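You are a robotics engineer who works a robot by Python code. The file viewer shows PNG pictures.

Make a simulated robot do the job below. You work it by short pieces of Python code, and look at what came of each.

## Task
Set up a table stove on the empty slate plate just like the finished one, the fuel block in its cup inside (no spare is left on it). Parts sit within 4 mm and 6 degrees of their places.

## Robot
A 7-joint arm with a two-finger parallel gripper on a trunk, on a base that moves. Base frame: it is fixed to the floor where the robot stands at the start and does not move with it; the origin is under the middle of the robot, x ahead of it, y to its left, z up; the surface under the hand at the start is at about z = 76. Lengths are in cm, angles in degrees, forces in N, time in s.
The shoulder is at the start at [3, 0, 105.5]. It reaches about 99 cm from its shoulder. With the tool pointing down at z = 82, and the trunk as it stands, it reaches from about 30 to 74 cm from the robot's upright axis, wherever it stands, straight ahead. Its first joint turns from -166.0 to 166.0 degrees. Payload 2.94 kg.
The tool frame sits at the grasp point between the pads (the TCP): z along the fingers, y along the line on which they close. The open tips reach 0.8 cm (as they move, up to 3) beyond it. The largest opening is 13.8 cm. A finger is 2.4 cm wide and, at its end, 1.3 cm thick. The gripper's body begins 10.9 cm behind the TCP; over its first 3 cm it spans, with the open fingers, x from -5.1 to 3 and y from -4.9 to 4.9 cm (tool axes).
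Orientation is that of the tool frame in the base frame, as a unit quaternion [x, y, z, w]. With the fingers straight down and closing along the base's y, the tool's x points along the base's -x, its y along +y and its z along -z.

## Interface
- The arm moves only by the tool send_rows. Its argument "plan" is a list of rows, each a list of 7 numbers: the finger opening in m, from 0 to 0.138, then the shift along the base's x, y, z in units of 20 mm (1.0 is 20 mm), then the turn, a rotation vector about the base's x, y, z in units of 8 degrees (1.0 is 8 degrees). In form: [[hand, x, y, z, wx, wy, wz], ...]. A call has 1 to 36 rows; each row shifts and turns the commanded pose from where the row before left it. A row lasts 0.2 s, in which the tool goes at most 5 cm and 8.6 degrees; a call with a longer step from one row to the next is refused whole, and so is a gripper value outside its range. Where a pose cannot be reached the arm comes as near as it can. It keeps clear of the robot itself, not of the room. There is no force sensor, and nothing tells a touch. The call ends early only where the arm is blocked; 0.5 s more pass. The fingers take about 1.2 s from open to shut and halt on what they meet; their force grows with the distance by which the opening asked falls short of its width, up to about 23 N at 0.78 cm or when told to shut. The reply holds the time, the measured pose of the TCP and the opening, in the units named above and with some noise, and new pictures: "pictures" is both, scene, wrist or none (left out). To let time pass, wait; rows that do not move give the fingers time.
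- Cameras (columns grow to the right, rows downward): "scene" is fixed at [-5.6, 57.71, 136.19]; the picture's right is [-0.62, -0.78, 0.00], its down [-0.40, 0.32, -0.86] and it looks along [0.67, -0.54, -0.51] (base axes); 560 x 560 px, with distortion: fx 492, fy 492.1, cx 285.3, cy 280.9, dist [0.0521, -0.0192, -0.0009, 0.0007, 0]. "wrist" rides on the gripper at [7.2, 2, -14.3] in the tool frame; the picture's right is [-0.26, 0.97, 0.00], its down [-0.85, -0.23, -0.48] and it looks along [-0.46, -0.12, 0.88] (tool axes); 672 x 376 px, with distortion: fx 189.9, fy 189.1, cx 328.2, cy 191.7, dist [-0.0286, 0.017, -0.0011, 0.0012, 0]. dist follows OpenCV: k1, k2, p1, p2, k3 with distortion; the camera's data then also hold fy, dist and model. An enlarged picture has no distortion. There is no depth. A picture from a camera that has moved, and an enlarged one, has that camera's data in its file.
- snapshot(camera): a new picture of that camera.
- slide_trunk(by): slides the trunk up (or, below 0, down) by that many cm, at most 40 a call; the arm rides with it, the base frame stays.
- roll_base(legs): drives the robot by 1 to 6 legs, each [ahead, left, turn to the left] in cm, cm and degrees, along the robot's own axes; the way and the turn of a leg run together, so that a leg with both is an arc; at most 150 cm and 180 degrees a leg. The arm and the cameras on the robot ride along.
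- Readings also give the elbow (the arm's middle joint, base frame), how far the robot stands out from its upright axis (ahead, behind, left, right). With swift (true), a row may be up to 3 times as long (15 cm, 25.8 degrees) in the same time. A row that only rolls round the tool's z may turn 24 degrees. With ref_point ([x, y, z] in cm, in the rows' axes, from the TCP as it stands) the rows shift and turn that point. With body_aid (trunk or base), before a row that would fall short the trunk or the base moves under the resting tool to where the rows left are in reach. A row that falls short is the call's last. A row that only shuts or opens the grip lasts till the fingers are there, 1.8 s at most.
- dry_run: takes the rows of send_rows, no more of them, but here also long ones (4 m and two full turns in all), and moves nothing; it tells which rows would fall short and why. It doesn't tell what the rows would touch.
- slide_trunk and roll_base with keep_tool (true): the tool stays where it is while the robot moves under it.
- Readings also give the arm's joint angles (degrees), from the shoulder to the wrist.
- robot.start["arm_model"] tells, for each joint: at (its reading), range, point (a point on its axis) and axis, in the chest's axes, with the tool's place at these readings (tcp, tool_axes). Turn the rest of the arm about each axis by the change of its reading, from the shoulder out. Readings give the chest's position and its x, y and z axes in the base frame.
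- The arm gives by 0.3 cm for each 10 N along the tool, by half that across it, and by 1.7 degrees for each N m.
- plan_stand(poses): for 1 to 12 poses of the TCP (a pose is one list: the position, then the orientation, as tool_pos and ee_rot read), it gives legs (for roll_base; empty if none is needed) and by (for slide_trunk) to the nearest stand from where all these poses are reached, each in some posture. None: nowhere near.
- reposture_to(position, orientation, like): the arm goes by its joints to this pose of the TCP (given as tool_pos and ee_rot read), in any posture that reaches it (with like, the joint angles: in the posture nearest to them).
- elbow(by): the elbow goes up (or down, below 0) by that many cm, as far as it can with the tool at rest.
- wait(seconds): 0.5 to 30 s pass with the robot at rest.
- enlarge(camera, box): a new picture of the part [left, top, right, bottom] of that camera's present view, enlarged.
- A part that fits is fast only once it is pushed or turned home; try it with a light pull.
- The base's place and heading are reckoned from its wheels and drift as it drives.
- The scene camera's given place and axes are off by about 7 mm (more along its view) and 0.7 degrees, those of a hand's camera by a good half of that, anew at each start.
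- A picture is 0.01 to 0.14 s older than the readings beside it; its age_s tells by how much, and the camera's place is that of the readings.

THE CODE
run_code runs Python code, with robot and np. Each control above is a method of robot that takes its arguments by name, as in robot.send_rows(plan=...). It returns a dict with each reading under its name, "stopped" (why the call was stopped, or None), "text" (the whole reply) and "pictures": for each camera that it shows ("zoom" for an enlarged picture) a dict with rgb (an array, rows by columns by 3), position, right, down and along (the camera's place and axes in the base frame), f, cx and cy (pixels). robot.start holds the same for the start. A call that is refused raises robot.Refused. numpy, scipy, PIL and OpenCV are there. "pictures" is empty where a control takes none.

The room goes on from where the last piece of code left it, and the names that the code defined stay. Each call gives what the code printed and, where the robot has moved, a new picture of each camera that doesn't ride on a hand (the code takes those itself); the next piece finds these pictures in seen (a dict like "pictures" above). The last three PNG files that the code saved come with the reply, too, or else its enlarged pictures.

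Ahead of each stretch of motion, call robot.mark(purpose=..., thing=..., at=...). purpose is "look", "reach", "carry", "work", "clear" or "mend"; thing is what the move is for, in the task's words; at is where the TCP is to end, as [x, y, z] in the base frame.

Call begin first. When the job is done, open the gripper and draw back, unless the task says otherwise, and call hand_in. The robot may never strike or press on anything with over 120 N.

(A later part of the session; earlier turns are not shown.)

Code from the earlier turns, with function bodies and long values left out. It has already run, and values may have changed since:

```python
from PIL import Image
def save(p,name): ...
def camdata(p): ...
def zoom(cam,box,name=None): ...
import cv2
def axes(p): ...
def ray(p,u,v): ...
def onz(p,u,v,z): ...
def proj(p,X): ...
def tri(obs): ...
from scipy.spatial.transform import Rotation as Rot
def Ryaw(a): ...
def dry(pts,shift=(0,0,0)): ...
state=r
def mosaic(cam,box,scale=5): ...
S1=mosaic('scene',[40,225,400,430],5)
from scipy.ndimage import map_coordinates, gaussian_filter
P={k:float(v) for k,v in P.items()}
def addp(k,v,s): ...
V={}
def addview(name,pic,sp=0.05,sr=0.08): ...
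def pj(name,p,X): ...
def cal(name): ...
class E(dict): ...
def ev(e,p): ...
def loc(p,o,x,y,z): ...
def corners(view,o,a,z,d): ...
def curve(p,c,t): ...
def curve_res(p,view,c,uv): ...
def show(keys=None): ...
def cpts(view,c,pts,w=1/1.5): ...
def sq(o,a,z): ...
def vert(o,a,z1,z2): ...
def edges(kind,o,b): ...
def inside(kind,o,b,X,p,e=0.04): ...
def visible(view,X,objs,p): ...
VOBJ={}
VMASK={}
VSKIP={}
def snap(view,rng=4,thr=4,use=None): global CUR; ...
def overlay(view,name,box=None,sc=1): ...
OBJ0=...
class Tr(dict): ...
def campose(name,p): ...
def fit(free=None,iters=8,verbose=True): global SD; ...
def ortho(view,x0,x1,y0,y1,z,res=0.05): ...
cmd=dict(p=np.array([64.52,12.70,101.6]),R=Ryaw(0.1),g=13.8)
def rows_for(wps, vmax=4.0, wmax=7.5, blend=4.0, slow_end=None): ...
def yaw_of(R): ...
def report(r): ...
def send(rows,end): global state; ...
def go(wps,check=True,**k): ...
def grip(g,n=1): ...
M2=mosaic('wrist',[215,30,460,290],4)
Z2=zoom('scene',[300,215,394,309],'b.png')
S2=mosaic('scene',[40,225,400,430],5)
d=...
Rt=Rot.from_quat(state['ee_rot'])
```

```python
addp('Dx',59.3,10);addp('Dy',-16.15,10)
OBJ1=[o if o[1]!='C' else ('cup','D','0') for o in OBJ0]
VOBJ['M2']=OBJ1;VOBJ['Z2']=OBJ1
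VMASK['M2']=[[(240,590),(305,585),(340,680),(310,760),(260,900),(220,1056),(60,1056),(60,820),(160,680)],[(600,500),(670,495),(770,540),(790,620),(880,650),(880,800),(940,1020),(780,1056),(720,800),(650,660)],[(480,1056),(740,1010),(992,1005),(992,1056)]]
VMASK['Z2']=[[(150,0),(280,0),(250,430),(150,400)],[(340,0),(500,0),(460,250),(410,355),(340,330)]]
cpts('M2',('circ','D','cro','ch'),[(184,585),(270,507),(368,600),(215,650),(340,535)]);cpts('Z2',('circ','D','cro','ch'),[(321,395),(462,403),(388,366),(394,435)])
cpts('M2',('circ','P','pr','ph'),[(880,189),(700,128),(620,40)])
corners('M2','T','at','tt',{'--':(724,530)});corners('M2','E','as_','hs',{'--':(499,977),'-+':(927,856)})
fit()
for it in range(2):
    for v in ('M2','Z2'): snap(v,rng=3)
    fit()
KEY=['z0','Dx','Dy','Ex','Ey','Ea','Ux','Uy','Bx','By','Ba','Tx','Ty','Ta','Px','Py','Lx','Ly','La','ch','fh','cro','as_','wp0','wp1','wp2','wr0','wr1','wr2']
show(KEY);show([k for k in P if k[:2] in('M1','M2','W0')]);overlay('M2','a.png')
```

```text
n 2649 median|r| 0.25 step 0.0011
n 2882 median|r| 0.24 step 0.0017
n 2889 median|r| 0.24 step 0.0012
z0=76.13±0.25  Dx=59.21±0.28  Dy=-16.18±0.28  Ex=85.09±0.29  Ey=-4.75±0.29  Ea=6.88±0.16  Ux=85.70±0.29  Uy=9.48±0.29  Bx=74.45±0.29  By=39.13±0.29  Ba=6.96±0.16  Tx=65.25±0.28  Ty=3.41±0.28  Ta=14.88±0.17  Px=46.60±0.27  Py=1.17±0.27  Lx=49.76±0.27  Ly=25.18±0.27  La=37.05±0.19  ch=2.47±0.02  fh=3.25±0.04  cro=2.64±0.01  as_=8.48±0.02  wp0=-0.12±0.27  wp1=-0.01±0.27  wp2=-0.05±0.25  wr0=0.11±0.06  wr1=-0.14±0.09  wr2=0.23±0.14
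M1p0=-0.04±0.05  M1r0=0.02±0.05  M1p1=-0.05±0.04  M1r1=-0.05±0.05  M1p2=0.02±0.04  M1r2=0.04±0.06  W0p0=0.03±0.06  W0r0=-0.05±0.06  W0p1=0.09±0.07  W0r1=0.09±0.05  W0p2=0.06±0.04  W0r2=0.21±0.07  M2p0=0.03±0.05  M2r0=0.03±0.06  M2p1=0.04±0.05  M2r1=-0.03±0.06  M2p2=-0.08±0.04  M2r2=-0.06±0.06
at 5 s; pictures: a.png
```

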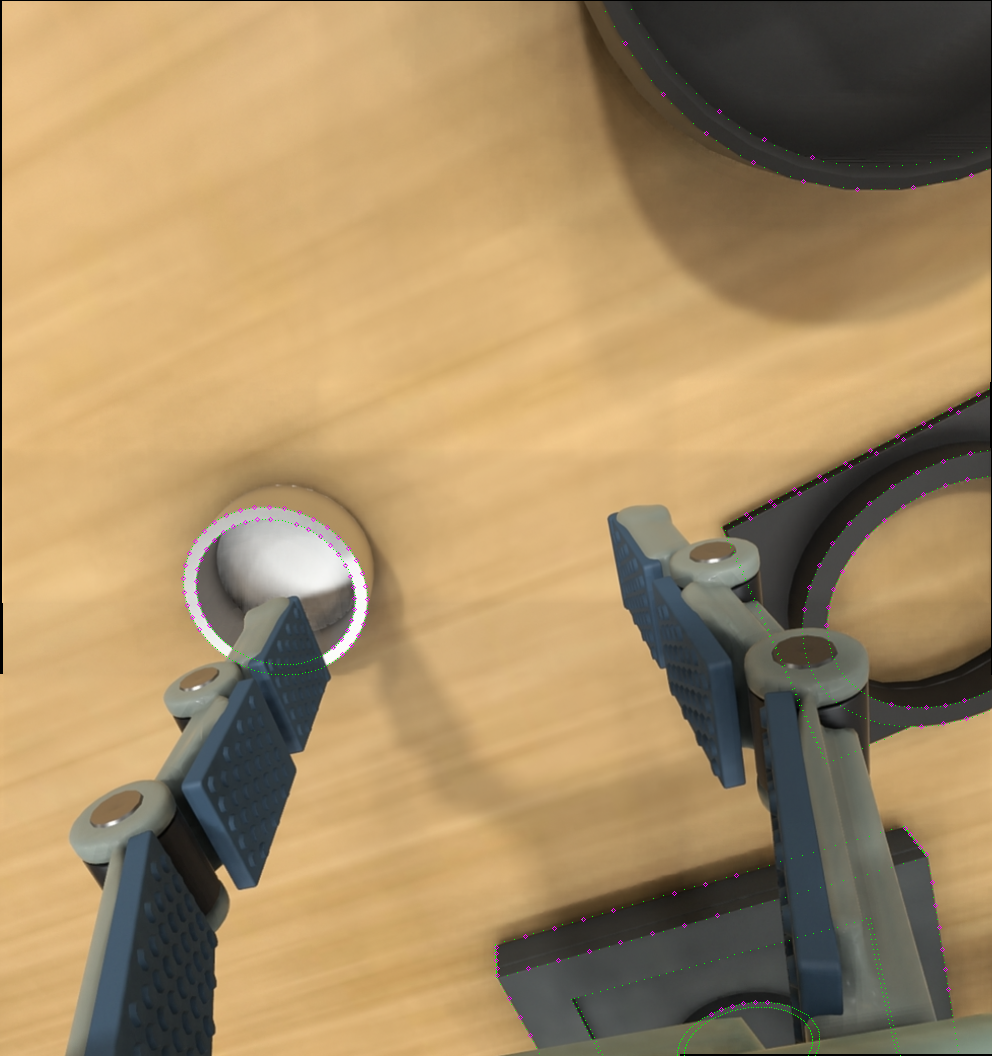

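```python
robot.mark(purpose='reach',thing='fuel cup',at=[59.25,-16.18,79.9])
r=go([((59.25,-16.18,84.0),0,7.6),((59.25,-16.18,79.9),0,7.6)],vmax=2.5,blend=1.8)
M3=zoom('wrist',[230,110,454,236],'a.png');Z3=zoom('scene',[318,230,412,324],'b.png')
```

```text
t 6.3 stopped None pos [59.29, -16.21, 79.87] err [ 0.04 -0.03 -0.03] rot err [0.34 0.   0.  ] open 7.56 joints [19.8, 30.9, -8.5, 116.8, 8.5, 33.1, -34.1] chest [17.88, 3.1, 105.63]
at 6 s; pictures: scene, a.png, b.png
```

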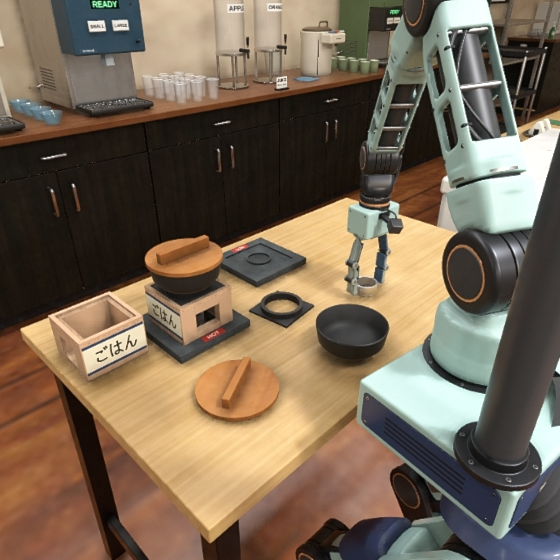

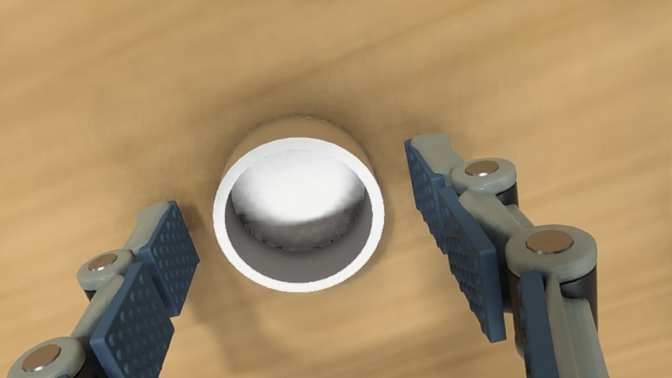

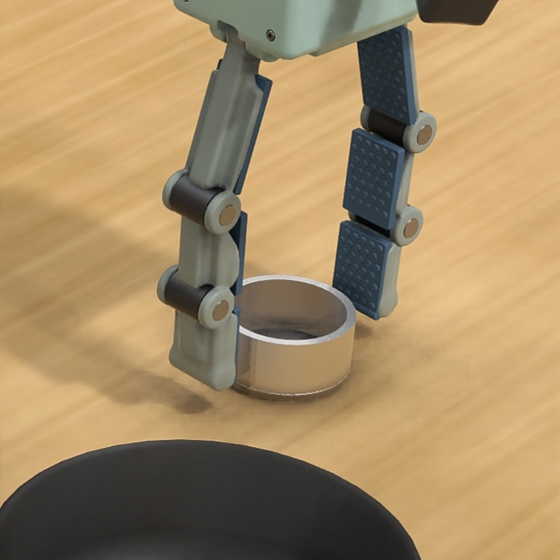

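```python
r=grip(4.5)
M4=zoom('wrist',[230,110,454,236],'a.png');Z4=zoom('scene',[318,230,412,324],'b.png')
```

```text
t 7.1 stopped None pos [59.29, -16.2, 79.88] err [ 0.04 -0.02 -0.02] rot err [0.34 0.   0.  ] open 5.27 joints [19.7, 30.9, -8.6, 116.8, 8.4, 33.1, -34.0] chest [17.88, 3.1, 105.63]
at 7 s; pictures: scene, a.png, b.png
```

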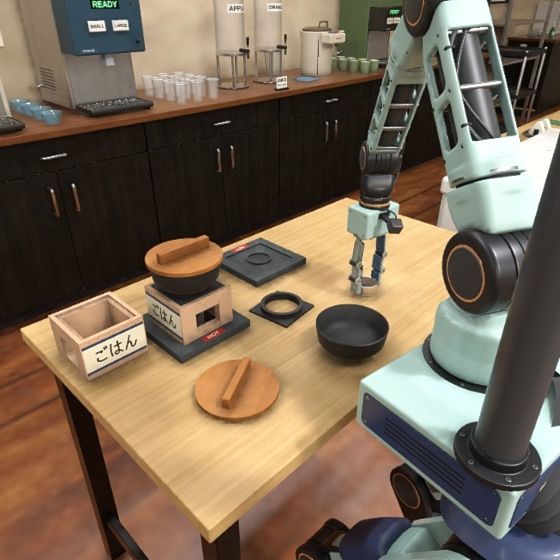

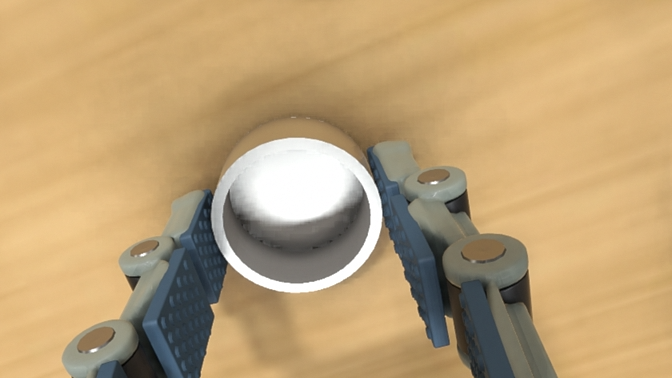

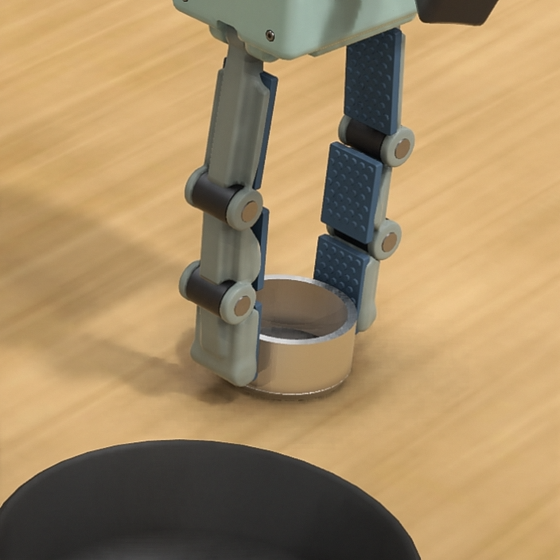

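```python
robot.mark(purpose='carry',thing='fuel cup',at=[85.1,-4.75,81.1])
r=go([((59.25,-16.18,85.5),0,4.5),((85.13,-4.75,86),0,4.5),((85.13,-4.75,82.3),0,4.5)],blend=3)
M5=mosaic('wrist',[195,50,480,290],4);save(M5,'a.png');Z5=zoom('scene',[215,205,309,299],'b.png')
```

```text
t 9.7 stopped None pos [85.07, -4.7, 82.3] err [-0.06  0.05  0.  ] rot err [0.11 0.11 0.11] open 5.27 joints [3.7, 56.8, -6.9, 60.3, 6.4, 63.2, -10.2] chest [17.88, 3.1, 105.63]
at 10 s; pictures: scene, a.png, b.png
```

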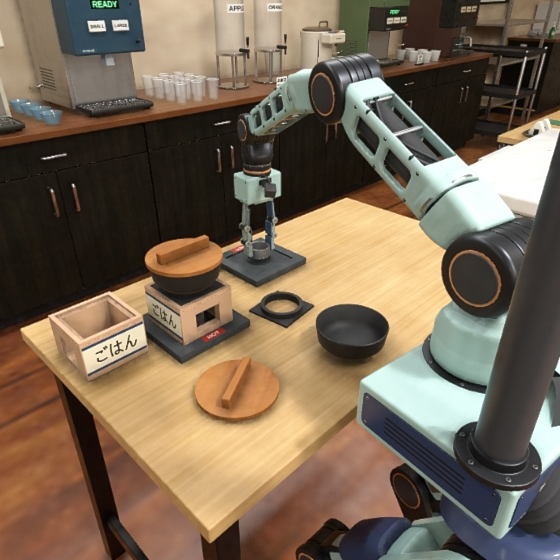

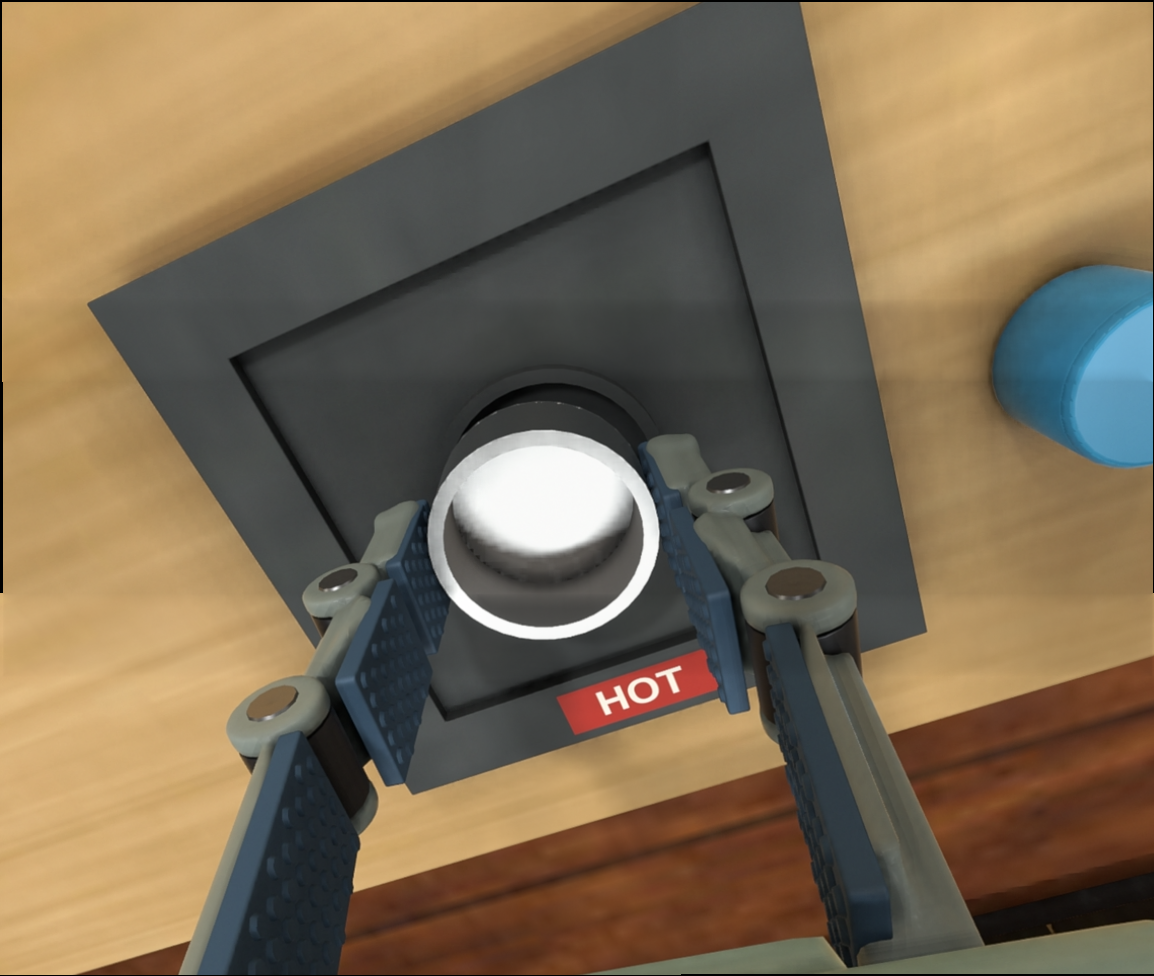

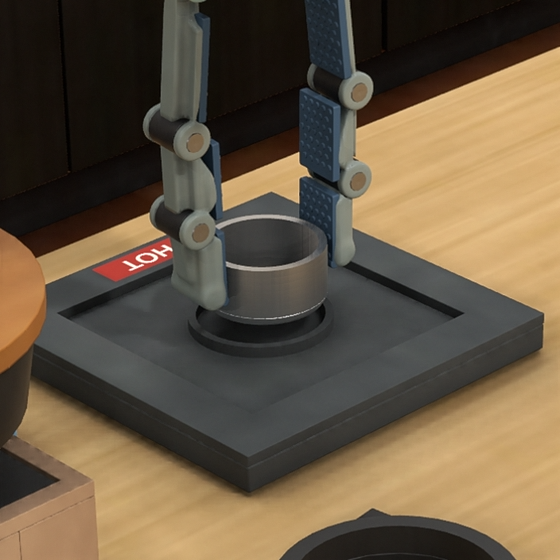

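```python
def tipz(w): return float(np.interp(w,[0,2,5.3,7.56,9.2,12,13.8],[2.95,3.0,2.88,2.62,2.3,1.5,0.8]))
def gmask(view,w=None,p=None,R=None):
    w=state['opening'] if w is None else w; p=cmd['p'] if p is None else p; R=cmd['R'] if R is None else R
    tz=tipz(w);h=w/2;parts=[]
    for s in(1,-1):
        parts.append([(x,s*y,z) for x in(-1.4,1.4) for y in(h-.1,h+1.5) for z in(tz+.15,tz-2.4)])
        parts.append([(x,s*y,z) for x in(-1.7,1.7) for y in(h-.1,h+2.1) for z in(tz-2.2,tz-7.4)])
        parts.append([(x,s*y,z) for x in(-1.7,1.7) for y,z in((h-.2,tz-6.5),(h+2.1,tz-6.5),(2.0,-11),(4.6,-11))])
    parts.append([(x,y,z) for x in(-5.2,3.1) for y in(-5,5) for z in(-10.8,-13 if V[view]['cam']=='wrist' else -30)])
    out=[]
    for q in parts:
        X=R.apply(np.array(q,float))+p;uv=np.clip(pj(view,P,X),-2e4,2e4)
        out.append(cv2.convexHull(uv.astype(np.int32))[:,0])
    return out
def newviews(d,objs,skip=(('G','pot'),)):
    for n,pic in d.items():
        addview(n,pic);VOBJ[n]=objs;VMASK[n]=gmask(n);VSKIP[n]=list(skip)
def refine(views,rngs=(8,4,3),free=None):
    for g in rngs:
        for v in views: snap(v,rng=g)
        fit(free=free,iters=5,verbose=(g==rngs[-1]))
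def held(o,x,y,z,a=None):
    addp(o+'x',x,3);addp(o+'y',y,3);addp(o+'z',z,3)
    if a is not None: addp(o+'a',a,5)
held('H',85.1,-4.75,2.4)
base=[o for o in OBJ1 if o[1]!='D']
newviews(dict(M5=M5,Z5=Z5),base+[('cup','H','Hz')])
corners('M5','E','as_','hs',{'--':(88,304),'++':(927,631),'+-':(413,795)});corners('M5','E','ar','hs',{'--':(229,358),'-+':(709,141),'+-':(446,721)})
cpts('M5',('circ','H','cro','Hz+ch'),[(428,535),(546,430),(659,530),(543,639)])
fit();refine(['M5','Z5'],(4,3))
show(KEY+['Hx','Hy','Hz','hf']);print('cup - seat',P['Hx']-P['Ex'],P['Hy']-P['Ey'],P['Hz']-P['hf']);overlay('M5','a.png');overlay('Z5','b.png')
```

```text
n 2905 median|r| 0.24 step 0.0013
n 3305 median|r| 0.22 step 0.0016
z0=76.19±0.25  Dx=59.28±0.27  Dy=-16.03±0.27  Ex=85.05±0.28  Ey=-4.53±0.28  Ea=7.11±0.12  Ux=85.62±0.28  Uy=9.65±0.28  Bx=74.32±0.28  By=39.21±0.28  Ba=7.14±0.12  Tx=65.25±0.27  Ty=3.54±0.27  Ta=15.06±0.14  Px=46.64±0.27  Py=1.23±0.27  Lx=49.71±0.27  Ly=25.21±0.27  La=37.23±0.16  ch=2.46±0.02  fh=3.33±0.02  cro=2.64±0.01  as_=8.46±0.01  wp0=-0.08±0.27  wp1=-0.01±0.26  wp2=-0.02±0.25  wr0=0.09±0.05  wr1=0.02±0.07  wr2=0.09±0.11  Hx=85.08±0.28  Hy=-4.80±0.28  Hz=2.48±0.02  hf=1.21±0.02
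cup - seat 0.026931012421130163 -0.26124495175599893 1.2651844295849815
at 10 s; pictures: a.png, b.png
```

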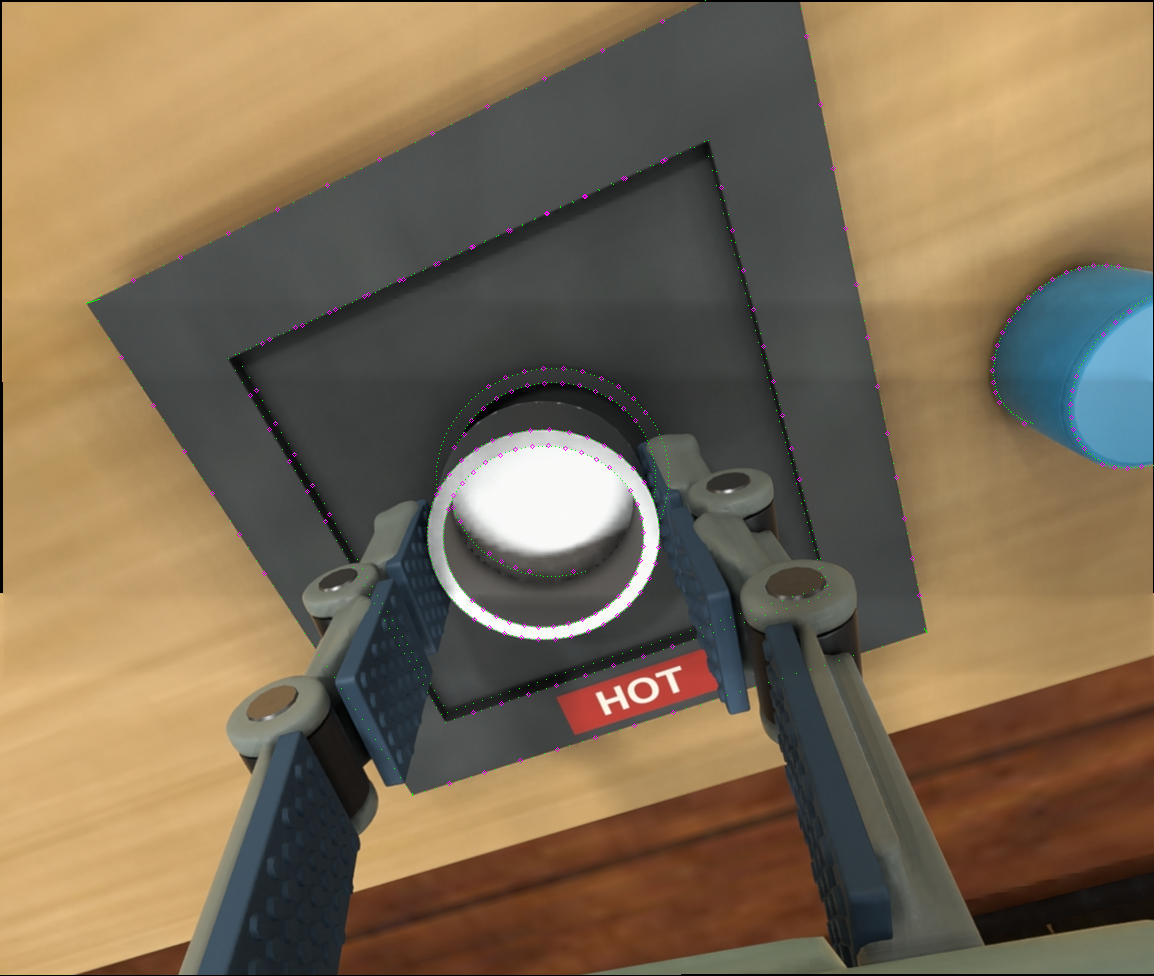

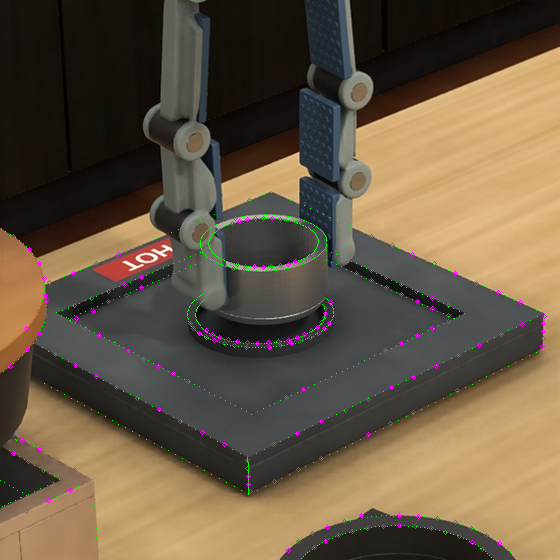

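```python
robot.mark(purpose='carry',thing='fuel cup',at=[85.1,-4.49,81.03])
r=go([((85.10,-4.49,81.95),0,4.5),((85.10,-4.49,81.03),0,4.5)],vmax=0.6,blend=0.2)
M6=zoom('wrist',[230,110,454,236],'a.png');Z6=zoom('scene',[215,205,309,299],'b.png')
held('I',85.05,-4.53,1.22)
newviews(dict(M6=M6,Z6=Z6),base+[('cup','I','Iz')]);refine(['M6','Z6'],(5,3))
print('cup - seat',P['Ix']-P['Ex'],P['Iy']-P['Ey'],P['Iz']-P['hf'])
```

```text
t 10.9 stopped None pos [85.21, -4.45, 81.28] err [0.11 0.04 0.25] rot err [0.11 0.11 0.11] open 5.27 joints [3.6, 57.7, -6.7, 60.6, 6.5, 62.1, -10.1] chest [17.83, 3.1, 105.64]
n 3634 median|r| 0.21 step 0.0017
cup - seat 0.005840068320907221 0.011558967143089127 0.16316997523737586
at 11 s; pictures: scene, a.png, b.png
```

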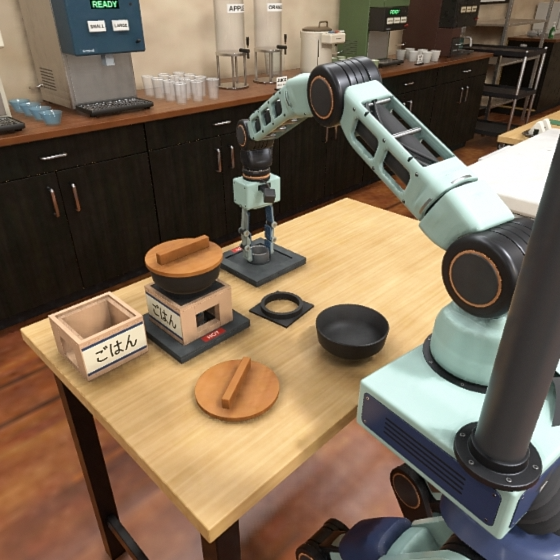

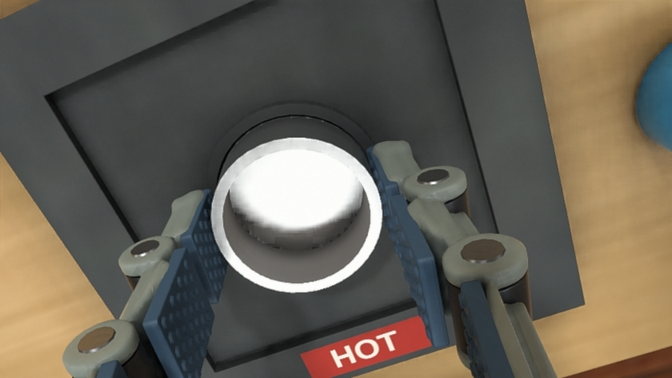

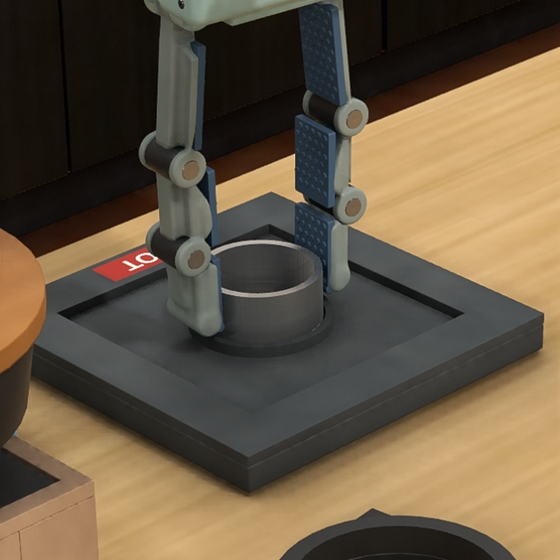

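```python
robot.mark(purpose='clear',thing='fuel cup',at=[85.1,-4.49,84.5])
r=grip(6.6)
robot.mark(purpose='reach',thing='fuel block',at=[P['Ux'],P['Uy'],81.3])
r=go([((85.10,-4.49,85.6),0,6.6),((P['Ux'],P['Uy'],85.6),0,6.6),((P['Ux'],P['Uy'],83.8),0,6.6)],blend=2)
M7=mosaic('wrist',[150,20,480,270],4);save(M7,'a.png');Z7=zoom('scene',[215,205,309,299],'b.png')
Z7b=zoom('scene',[170,280,250,360],'c.png')
```

```text
t 11.7 stopped None pos [85.06, -4.54, 81.07] err [-0.04 -0.05  0.04] rot err [0.11 0.11 0.11] open 6.58 joints [3.6, 57.8, -6.7, 60.8, 6.5, 61.7, -10.1] chest [17.88, 3.1, 105.62]
t 13.5 stopped None pos [85.77, 9.64, 83.67] err [ 0.13 -0.1  -0.13] rot err [0.11 0.11 0.11] open 6.58 joints [-8.7, 56.6, -6.2, 58.4, 5.7, 65.3, 3.0] chest [17.88, 3.1, 105.63]
at 14 s; pictures: scene, a.png, b.png, c.png
```

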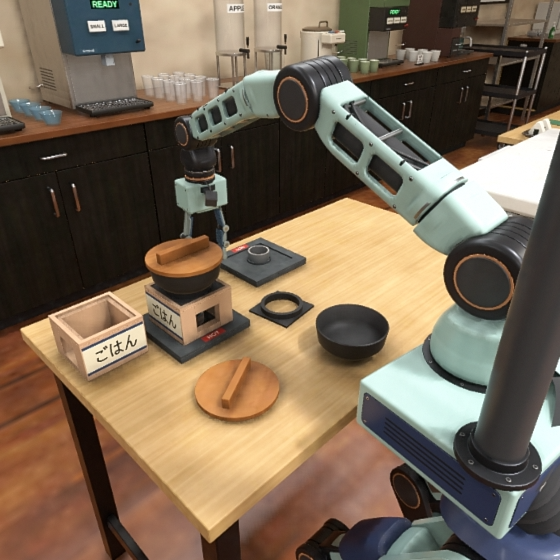

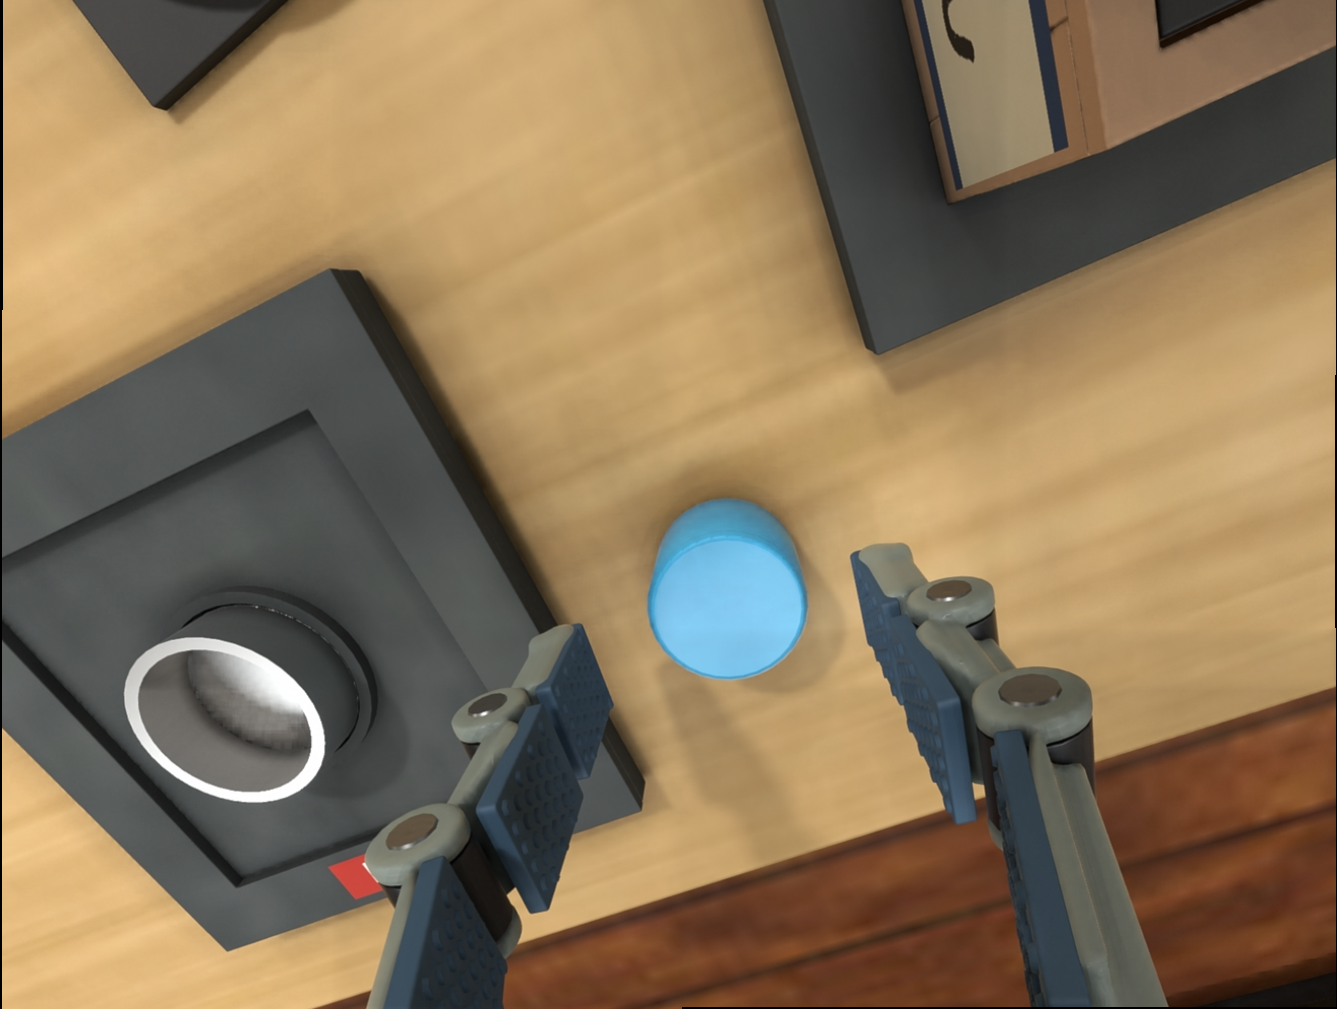

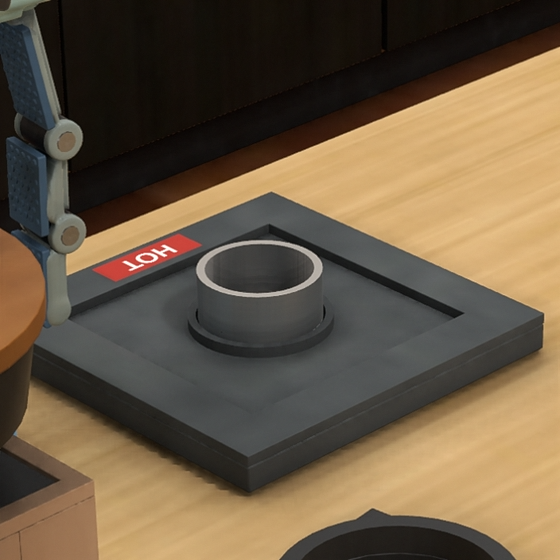

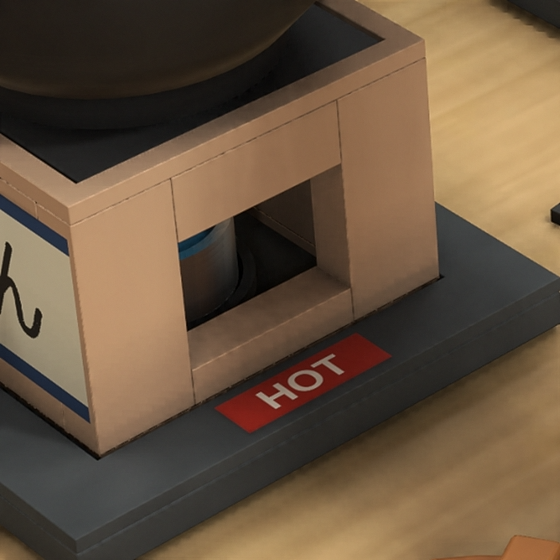

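```python
held('J',85.05,-4.53,1.37)
base2=base+[('cup','J','Jz')]
newviews(dict(M7=M7,Z7=Z7),base2)
corners('M7','E','as_','hs',{'-+':(331,268),'+-':(227,950)});corners('M7','F','as_','hs',{'+-':(878,354)})
fit();refine(['M7','Z7'],(5,3))
show(KEY+['fr','Jx','Jy','Jz','cri']);print('cup - seat',P['Jx']-P['Ex'],P['Jy']-P['Ey'],P['Jz']-P['hf'])
im=M7['rgb'][560:830,100:400].copy();im=cv2.resize(im,None,fx=3,fy=3,interpolation=cv2.INTER_CUBIC)
for z,col in((0.0,(255,0,0)),(0.3,(0,255,0)),(0.6,(0,0,255))):
    for q in pj('M7',P,curve(P,('circ','J','cri',P['Jz']+z),np.linspace(0,6.28,60))): cv2.circle(im,(int((q[0]-100)*3+1),int((q[1]-560)*3+1)),2,col,-1)
Image.fromarray(im).save('a.png');overlay('M7','b.png',(600,450,900,720),3)
```

```text
n 3640 median|r| 0.21 step 0.0009
n 4184 median|r| 0.21 step 0.0016
z0=76.15±0.25  Dx=59.34±0.27  Dy=-16.00±0.27  Ex=85.09±0.27  Ey=-4.42±0.27  Ea=7.26±0.10  Ux=85.62±0.27  Uy=9.77±0.27  Bx=74.26±0.27  By=39.32±0.27  Ba=7.27±0.10  Tx=65.27±0.27  Ty=3.60±0.27  Ta=15.22±0.12  Px=46.65±0.27  Py=1.24±0.27  Lx=49.67±0.27  Ly=25.25±0.27  La=37.36±0.15  ch=2.44±0.02  fh=3.33±0.02  cro=2.64±0.00  as_=8.45±0.01  wp0=-0.07±0.27  wp1=0.02±0.26  wp2=-0.02±0.25  wr0=0.11±0.05  wr1=0.15±0.06  wr2=-0.04±0.09  fr=2.08±0.01  Jx=85.10±0.27  Jy=-4.43±0.27  Jz=1.37±0.02  cri=2.28±0.00
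cup - seat 0.01832416796591474 -0.00215387219175156 0.15580245001477144
at 14 s; pictures: a.png, b.png
```

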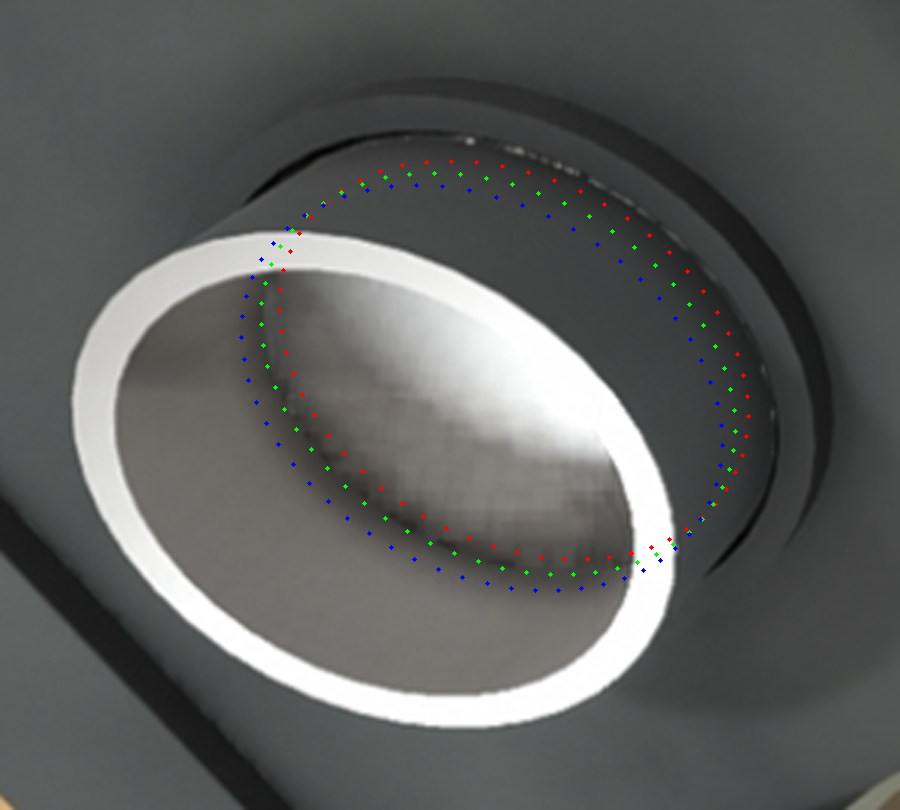

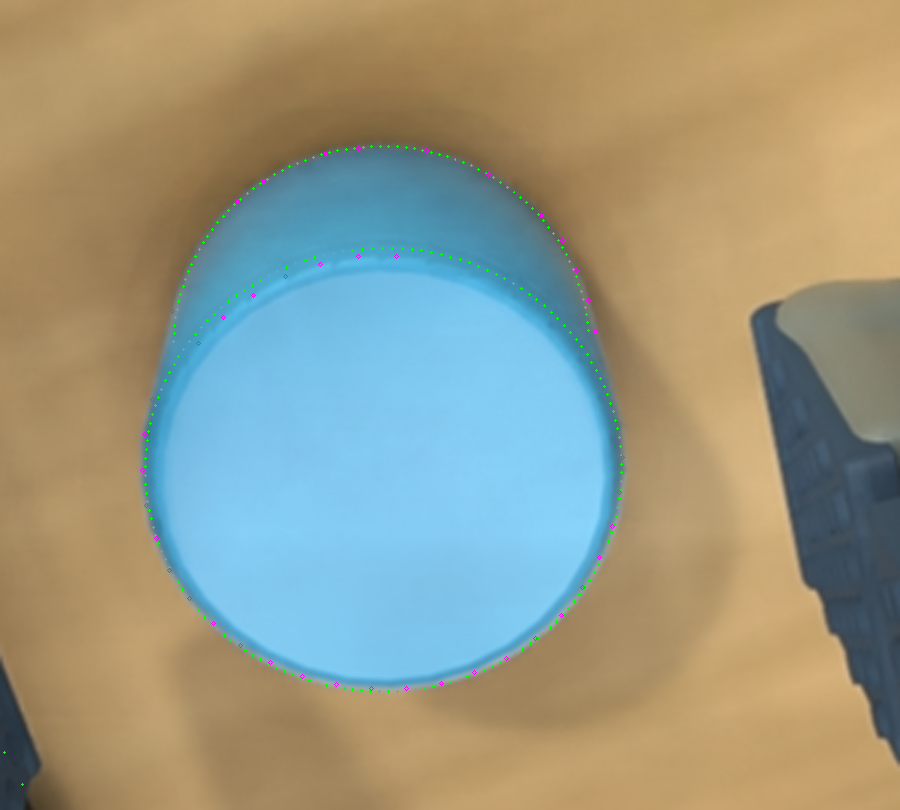

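```python
robot.mark(purpose='reach',thing='fuel block',at=[85.6,9.7,81.3])
r=go([((85.6,9.70,81.3),0,6.6)],vmax=2)
r=grip(3.4)
M8=zoom('wrist',[230,110,454,236],'a.png')
```

```text
t 14.7 stopped None pos [85.68, 9.7, 81.27] err [ 0.08  0.   -0.03] rot err [0.11 0.   0.11] open 6.58 joints [-8.6, 58.5, -6.0, 59.0, 5.9, 62.7, 2.9] chest [17.88, 3.1, 105.63]
t 15.9 stopped None pos [85.55, 9.69, 81.18] err [-0.05 -0.01 -0.12] rot err [0.11 0.   0.11] open 4.28 joints [-8.5, 58.3, -6.0, 59.3, 5.9, 62.6, 2.8] chest [17.88, 3.1, 105.63]
at 16 s; pictures: scene, a.png
```

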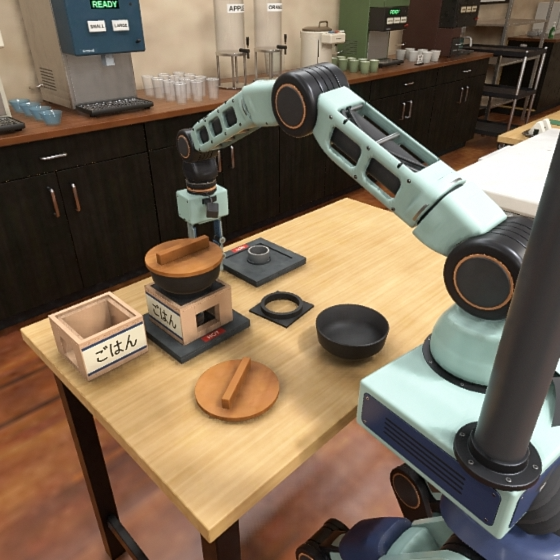

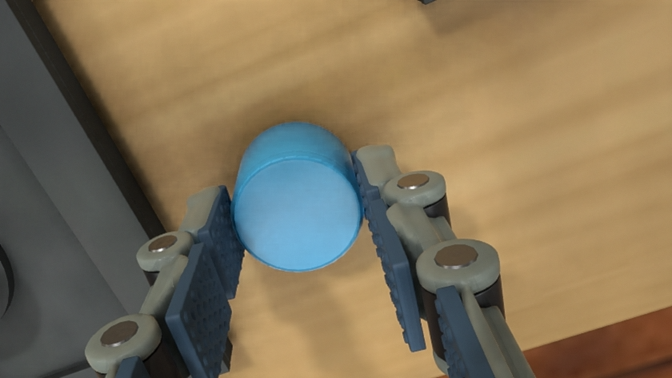

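```python
robot.mark(purpose='carry',thing='fuel block',at=[85.08,-4.49,83.1])
r=go([((85.6,9.70,87.5),0,3.4),((85.08,-4.49,87.5),0,3.4),((85.08,-4.49,85.8),0,3.4)],blend=2.5)
M9=mosaic('wrist',[215,70,430,250],4);Z9=zoom('scene',[215,205,309,299])
held('K',85.1,-4.43,4.5)
base3=[o for o in base2 if o[1]!='U']
newviews(dict(M9=M9,Z9=Z9),base3+[('fuel','K','Kz')]);refine(['M9','Z9'],(6,4,3))
print('fuel - cup',P['Kx']-P['Jx'],P['Ky']-P['Jy'],P['Kz']);overlay('M9','a.png');overlay('Z9','b.png',(130,100,400,370),3)
```

```text
t 18.0 stopped None pos [85.08, -4.57, 85.83] err [ 0.   -0.08  0.03] rot err [0.11 0.   0.11] open 4.28 joints [3.0, 54.2, -8.1, 59.6, 7.3, 66.6, -10.5] chest [17.81, 3.07, 105.4]
n 4610 median|r| 0.2 step 0.0017
fuel - cup 0.02698609985732503 -0.02720187578501143 4.516063678323071
at 18 s; pictures: scene, a.png, b.png
```

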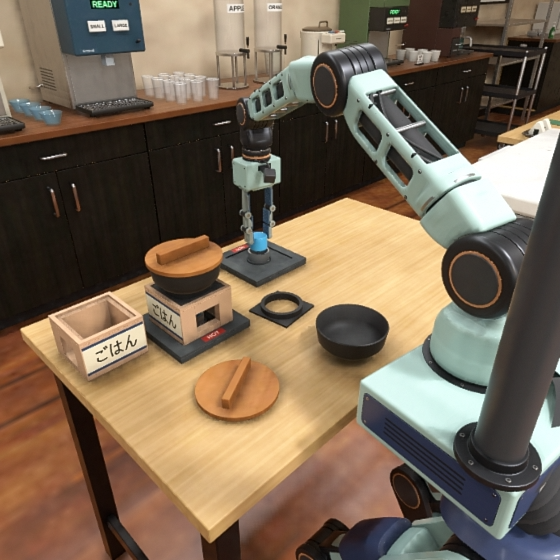

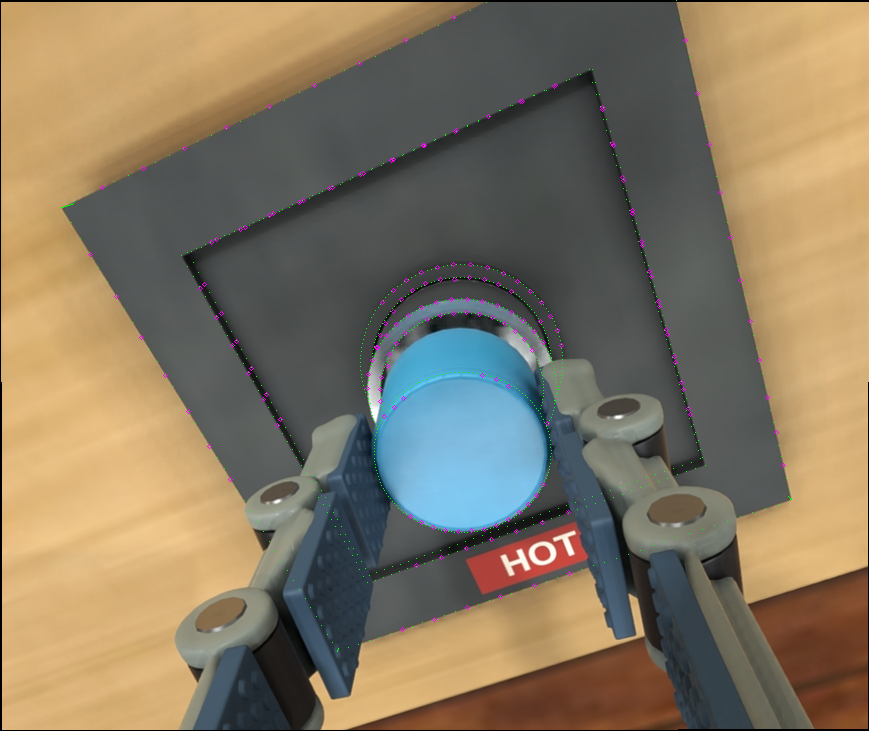

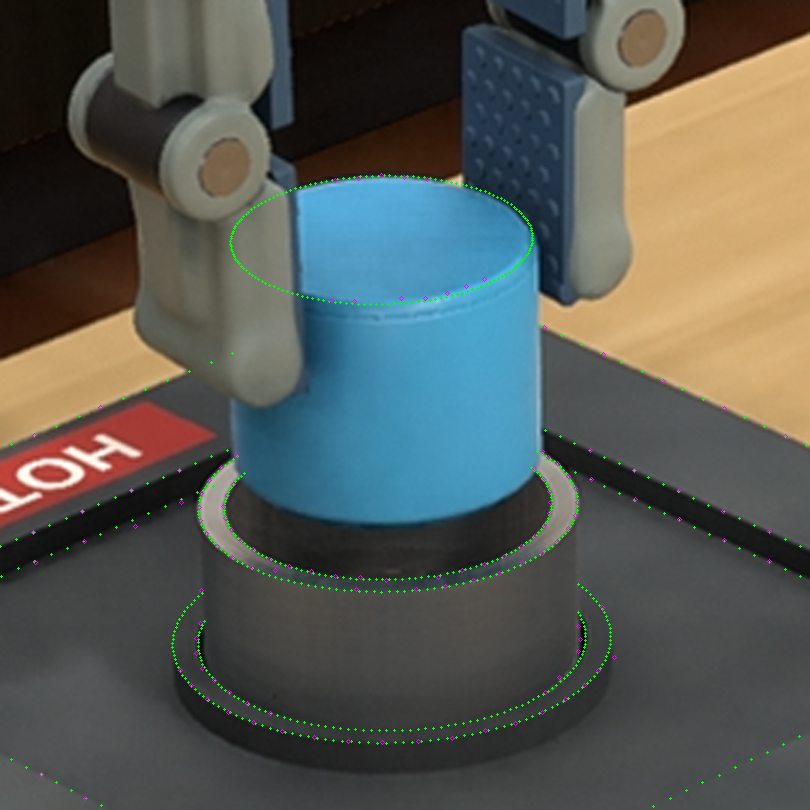

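```python
r=go([((85.06,-4.47,83.05),0,3.4)],vmax=1.0)
M10=zoom('wrist',[230,110,454,236],'a.png');Z10=zoom('scene',[215,205,309,299],'b.png')
held('N',85.1,-4.43,1.8)
newviews(dict(M10=M10,Z10=Z10),base3+[('fuel','N','Nz')]);refine(['M10','Z10'],(5,3))
print('fuel - cup',P['Nx']-P['Jx'],P['Ny']-P['Jy'],P['Nz'])
```

```text
t 19.3 stopped None pos [85.03, -4.54, 83.01] err [-0.03 -0.07 -0.04] rot err [0.11 0.11 0.11] open 4.28 joints [3.1, 56.1, -7.8, 60.6, 7.4, 63.7, -10.6] chest [17.81, 3.07, 105.4]
n 4955 median|r| 0.2 step 0.0011
fuel - cup 0.007635428858137061 -0.010142746836776517 1.7674280895087922
at 19 s; pictures: scene, a.png, b.png
```

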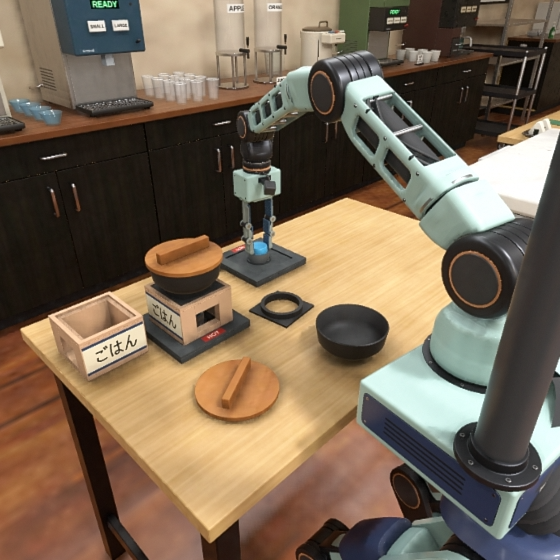

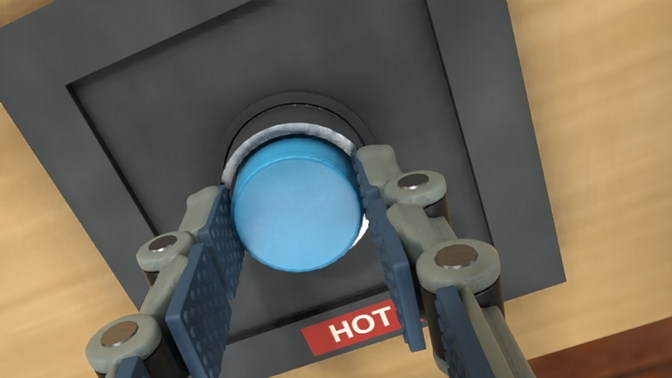

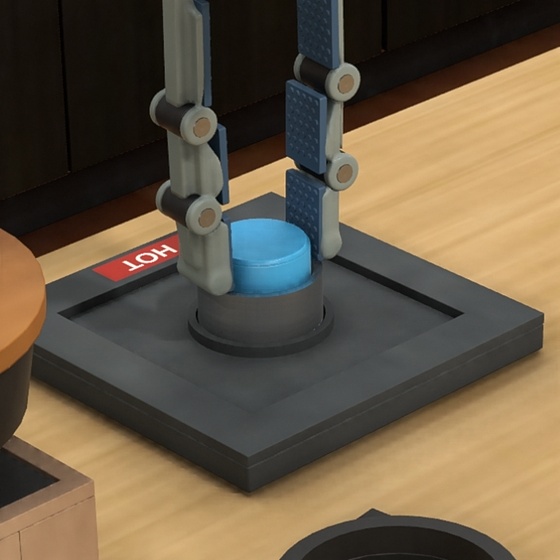

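```python
robot.mark(purpose='clear',thing='fuel block',at=[85.06,-4.47,88])
r=grip(6.0)
robot.mark(purpose='reach',thing='stove body',at=[P['Bx'],P['By'],83.4])
YB=P['Ba']+90
r=go([((85.06,-4.47,90),0,6.5),((80,4,100.5),25,10),((74.26,36,100.5),YB-8,13.8),((74.26,39.3,95),YB,13.8),((74.26,39.3,88),YB,13.8)],blend=4)
M11=mosaic('wrist',[130,20,520,290],4);save(M11,'a.png');Z11=mosaic('scene',[30,170,310,400],3);save(Z11,'b.png')
```

```text
t 19.8 stopped None pos [85.02, -4.53, 83.01] err [-0.04 -0.06 -0.04] rot err [0.11 0.11 0.11] open 5.96 joints [3.1, 56.1, -7.8, 60.6, 7.4, 63.7, -10.6] chest [17.81, 3.07, 105.4]
t 24.1 stopped None pos [74.21, 39.29, 88.14] err [-0.05 -0.01  0.14] rot err [-0.23 -0.26  0.14] open 13.71 joints [-27.3, 53.1, 14.1, 58.6, -12.2, 69.5, -56.9] chest [17.8, 3.07, 105.4]
at 24 s; pictures: scene, a.png, b.png
```

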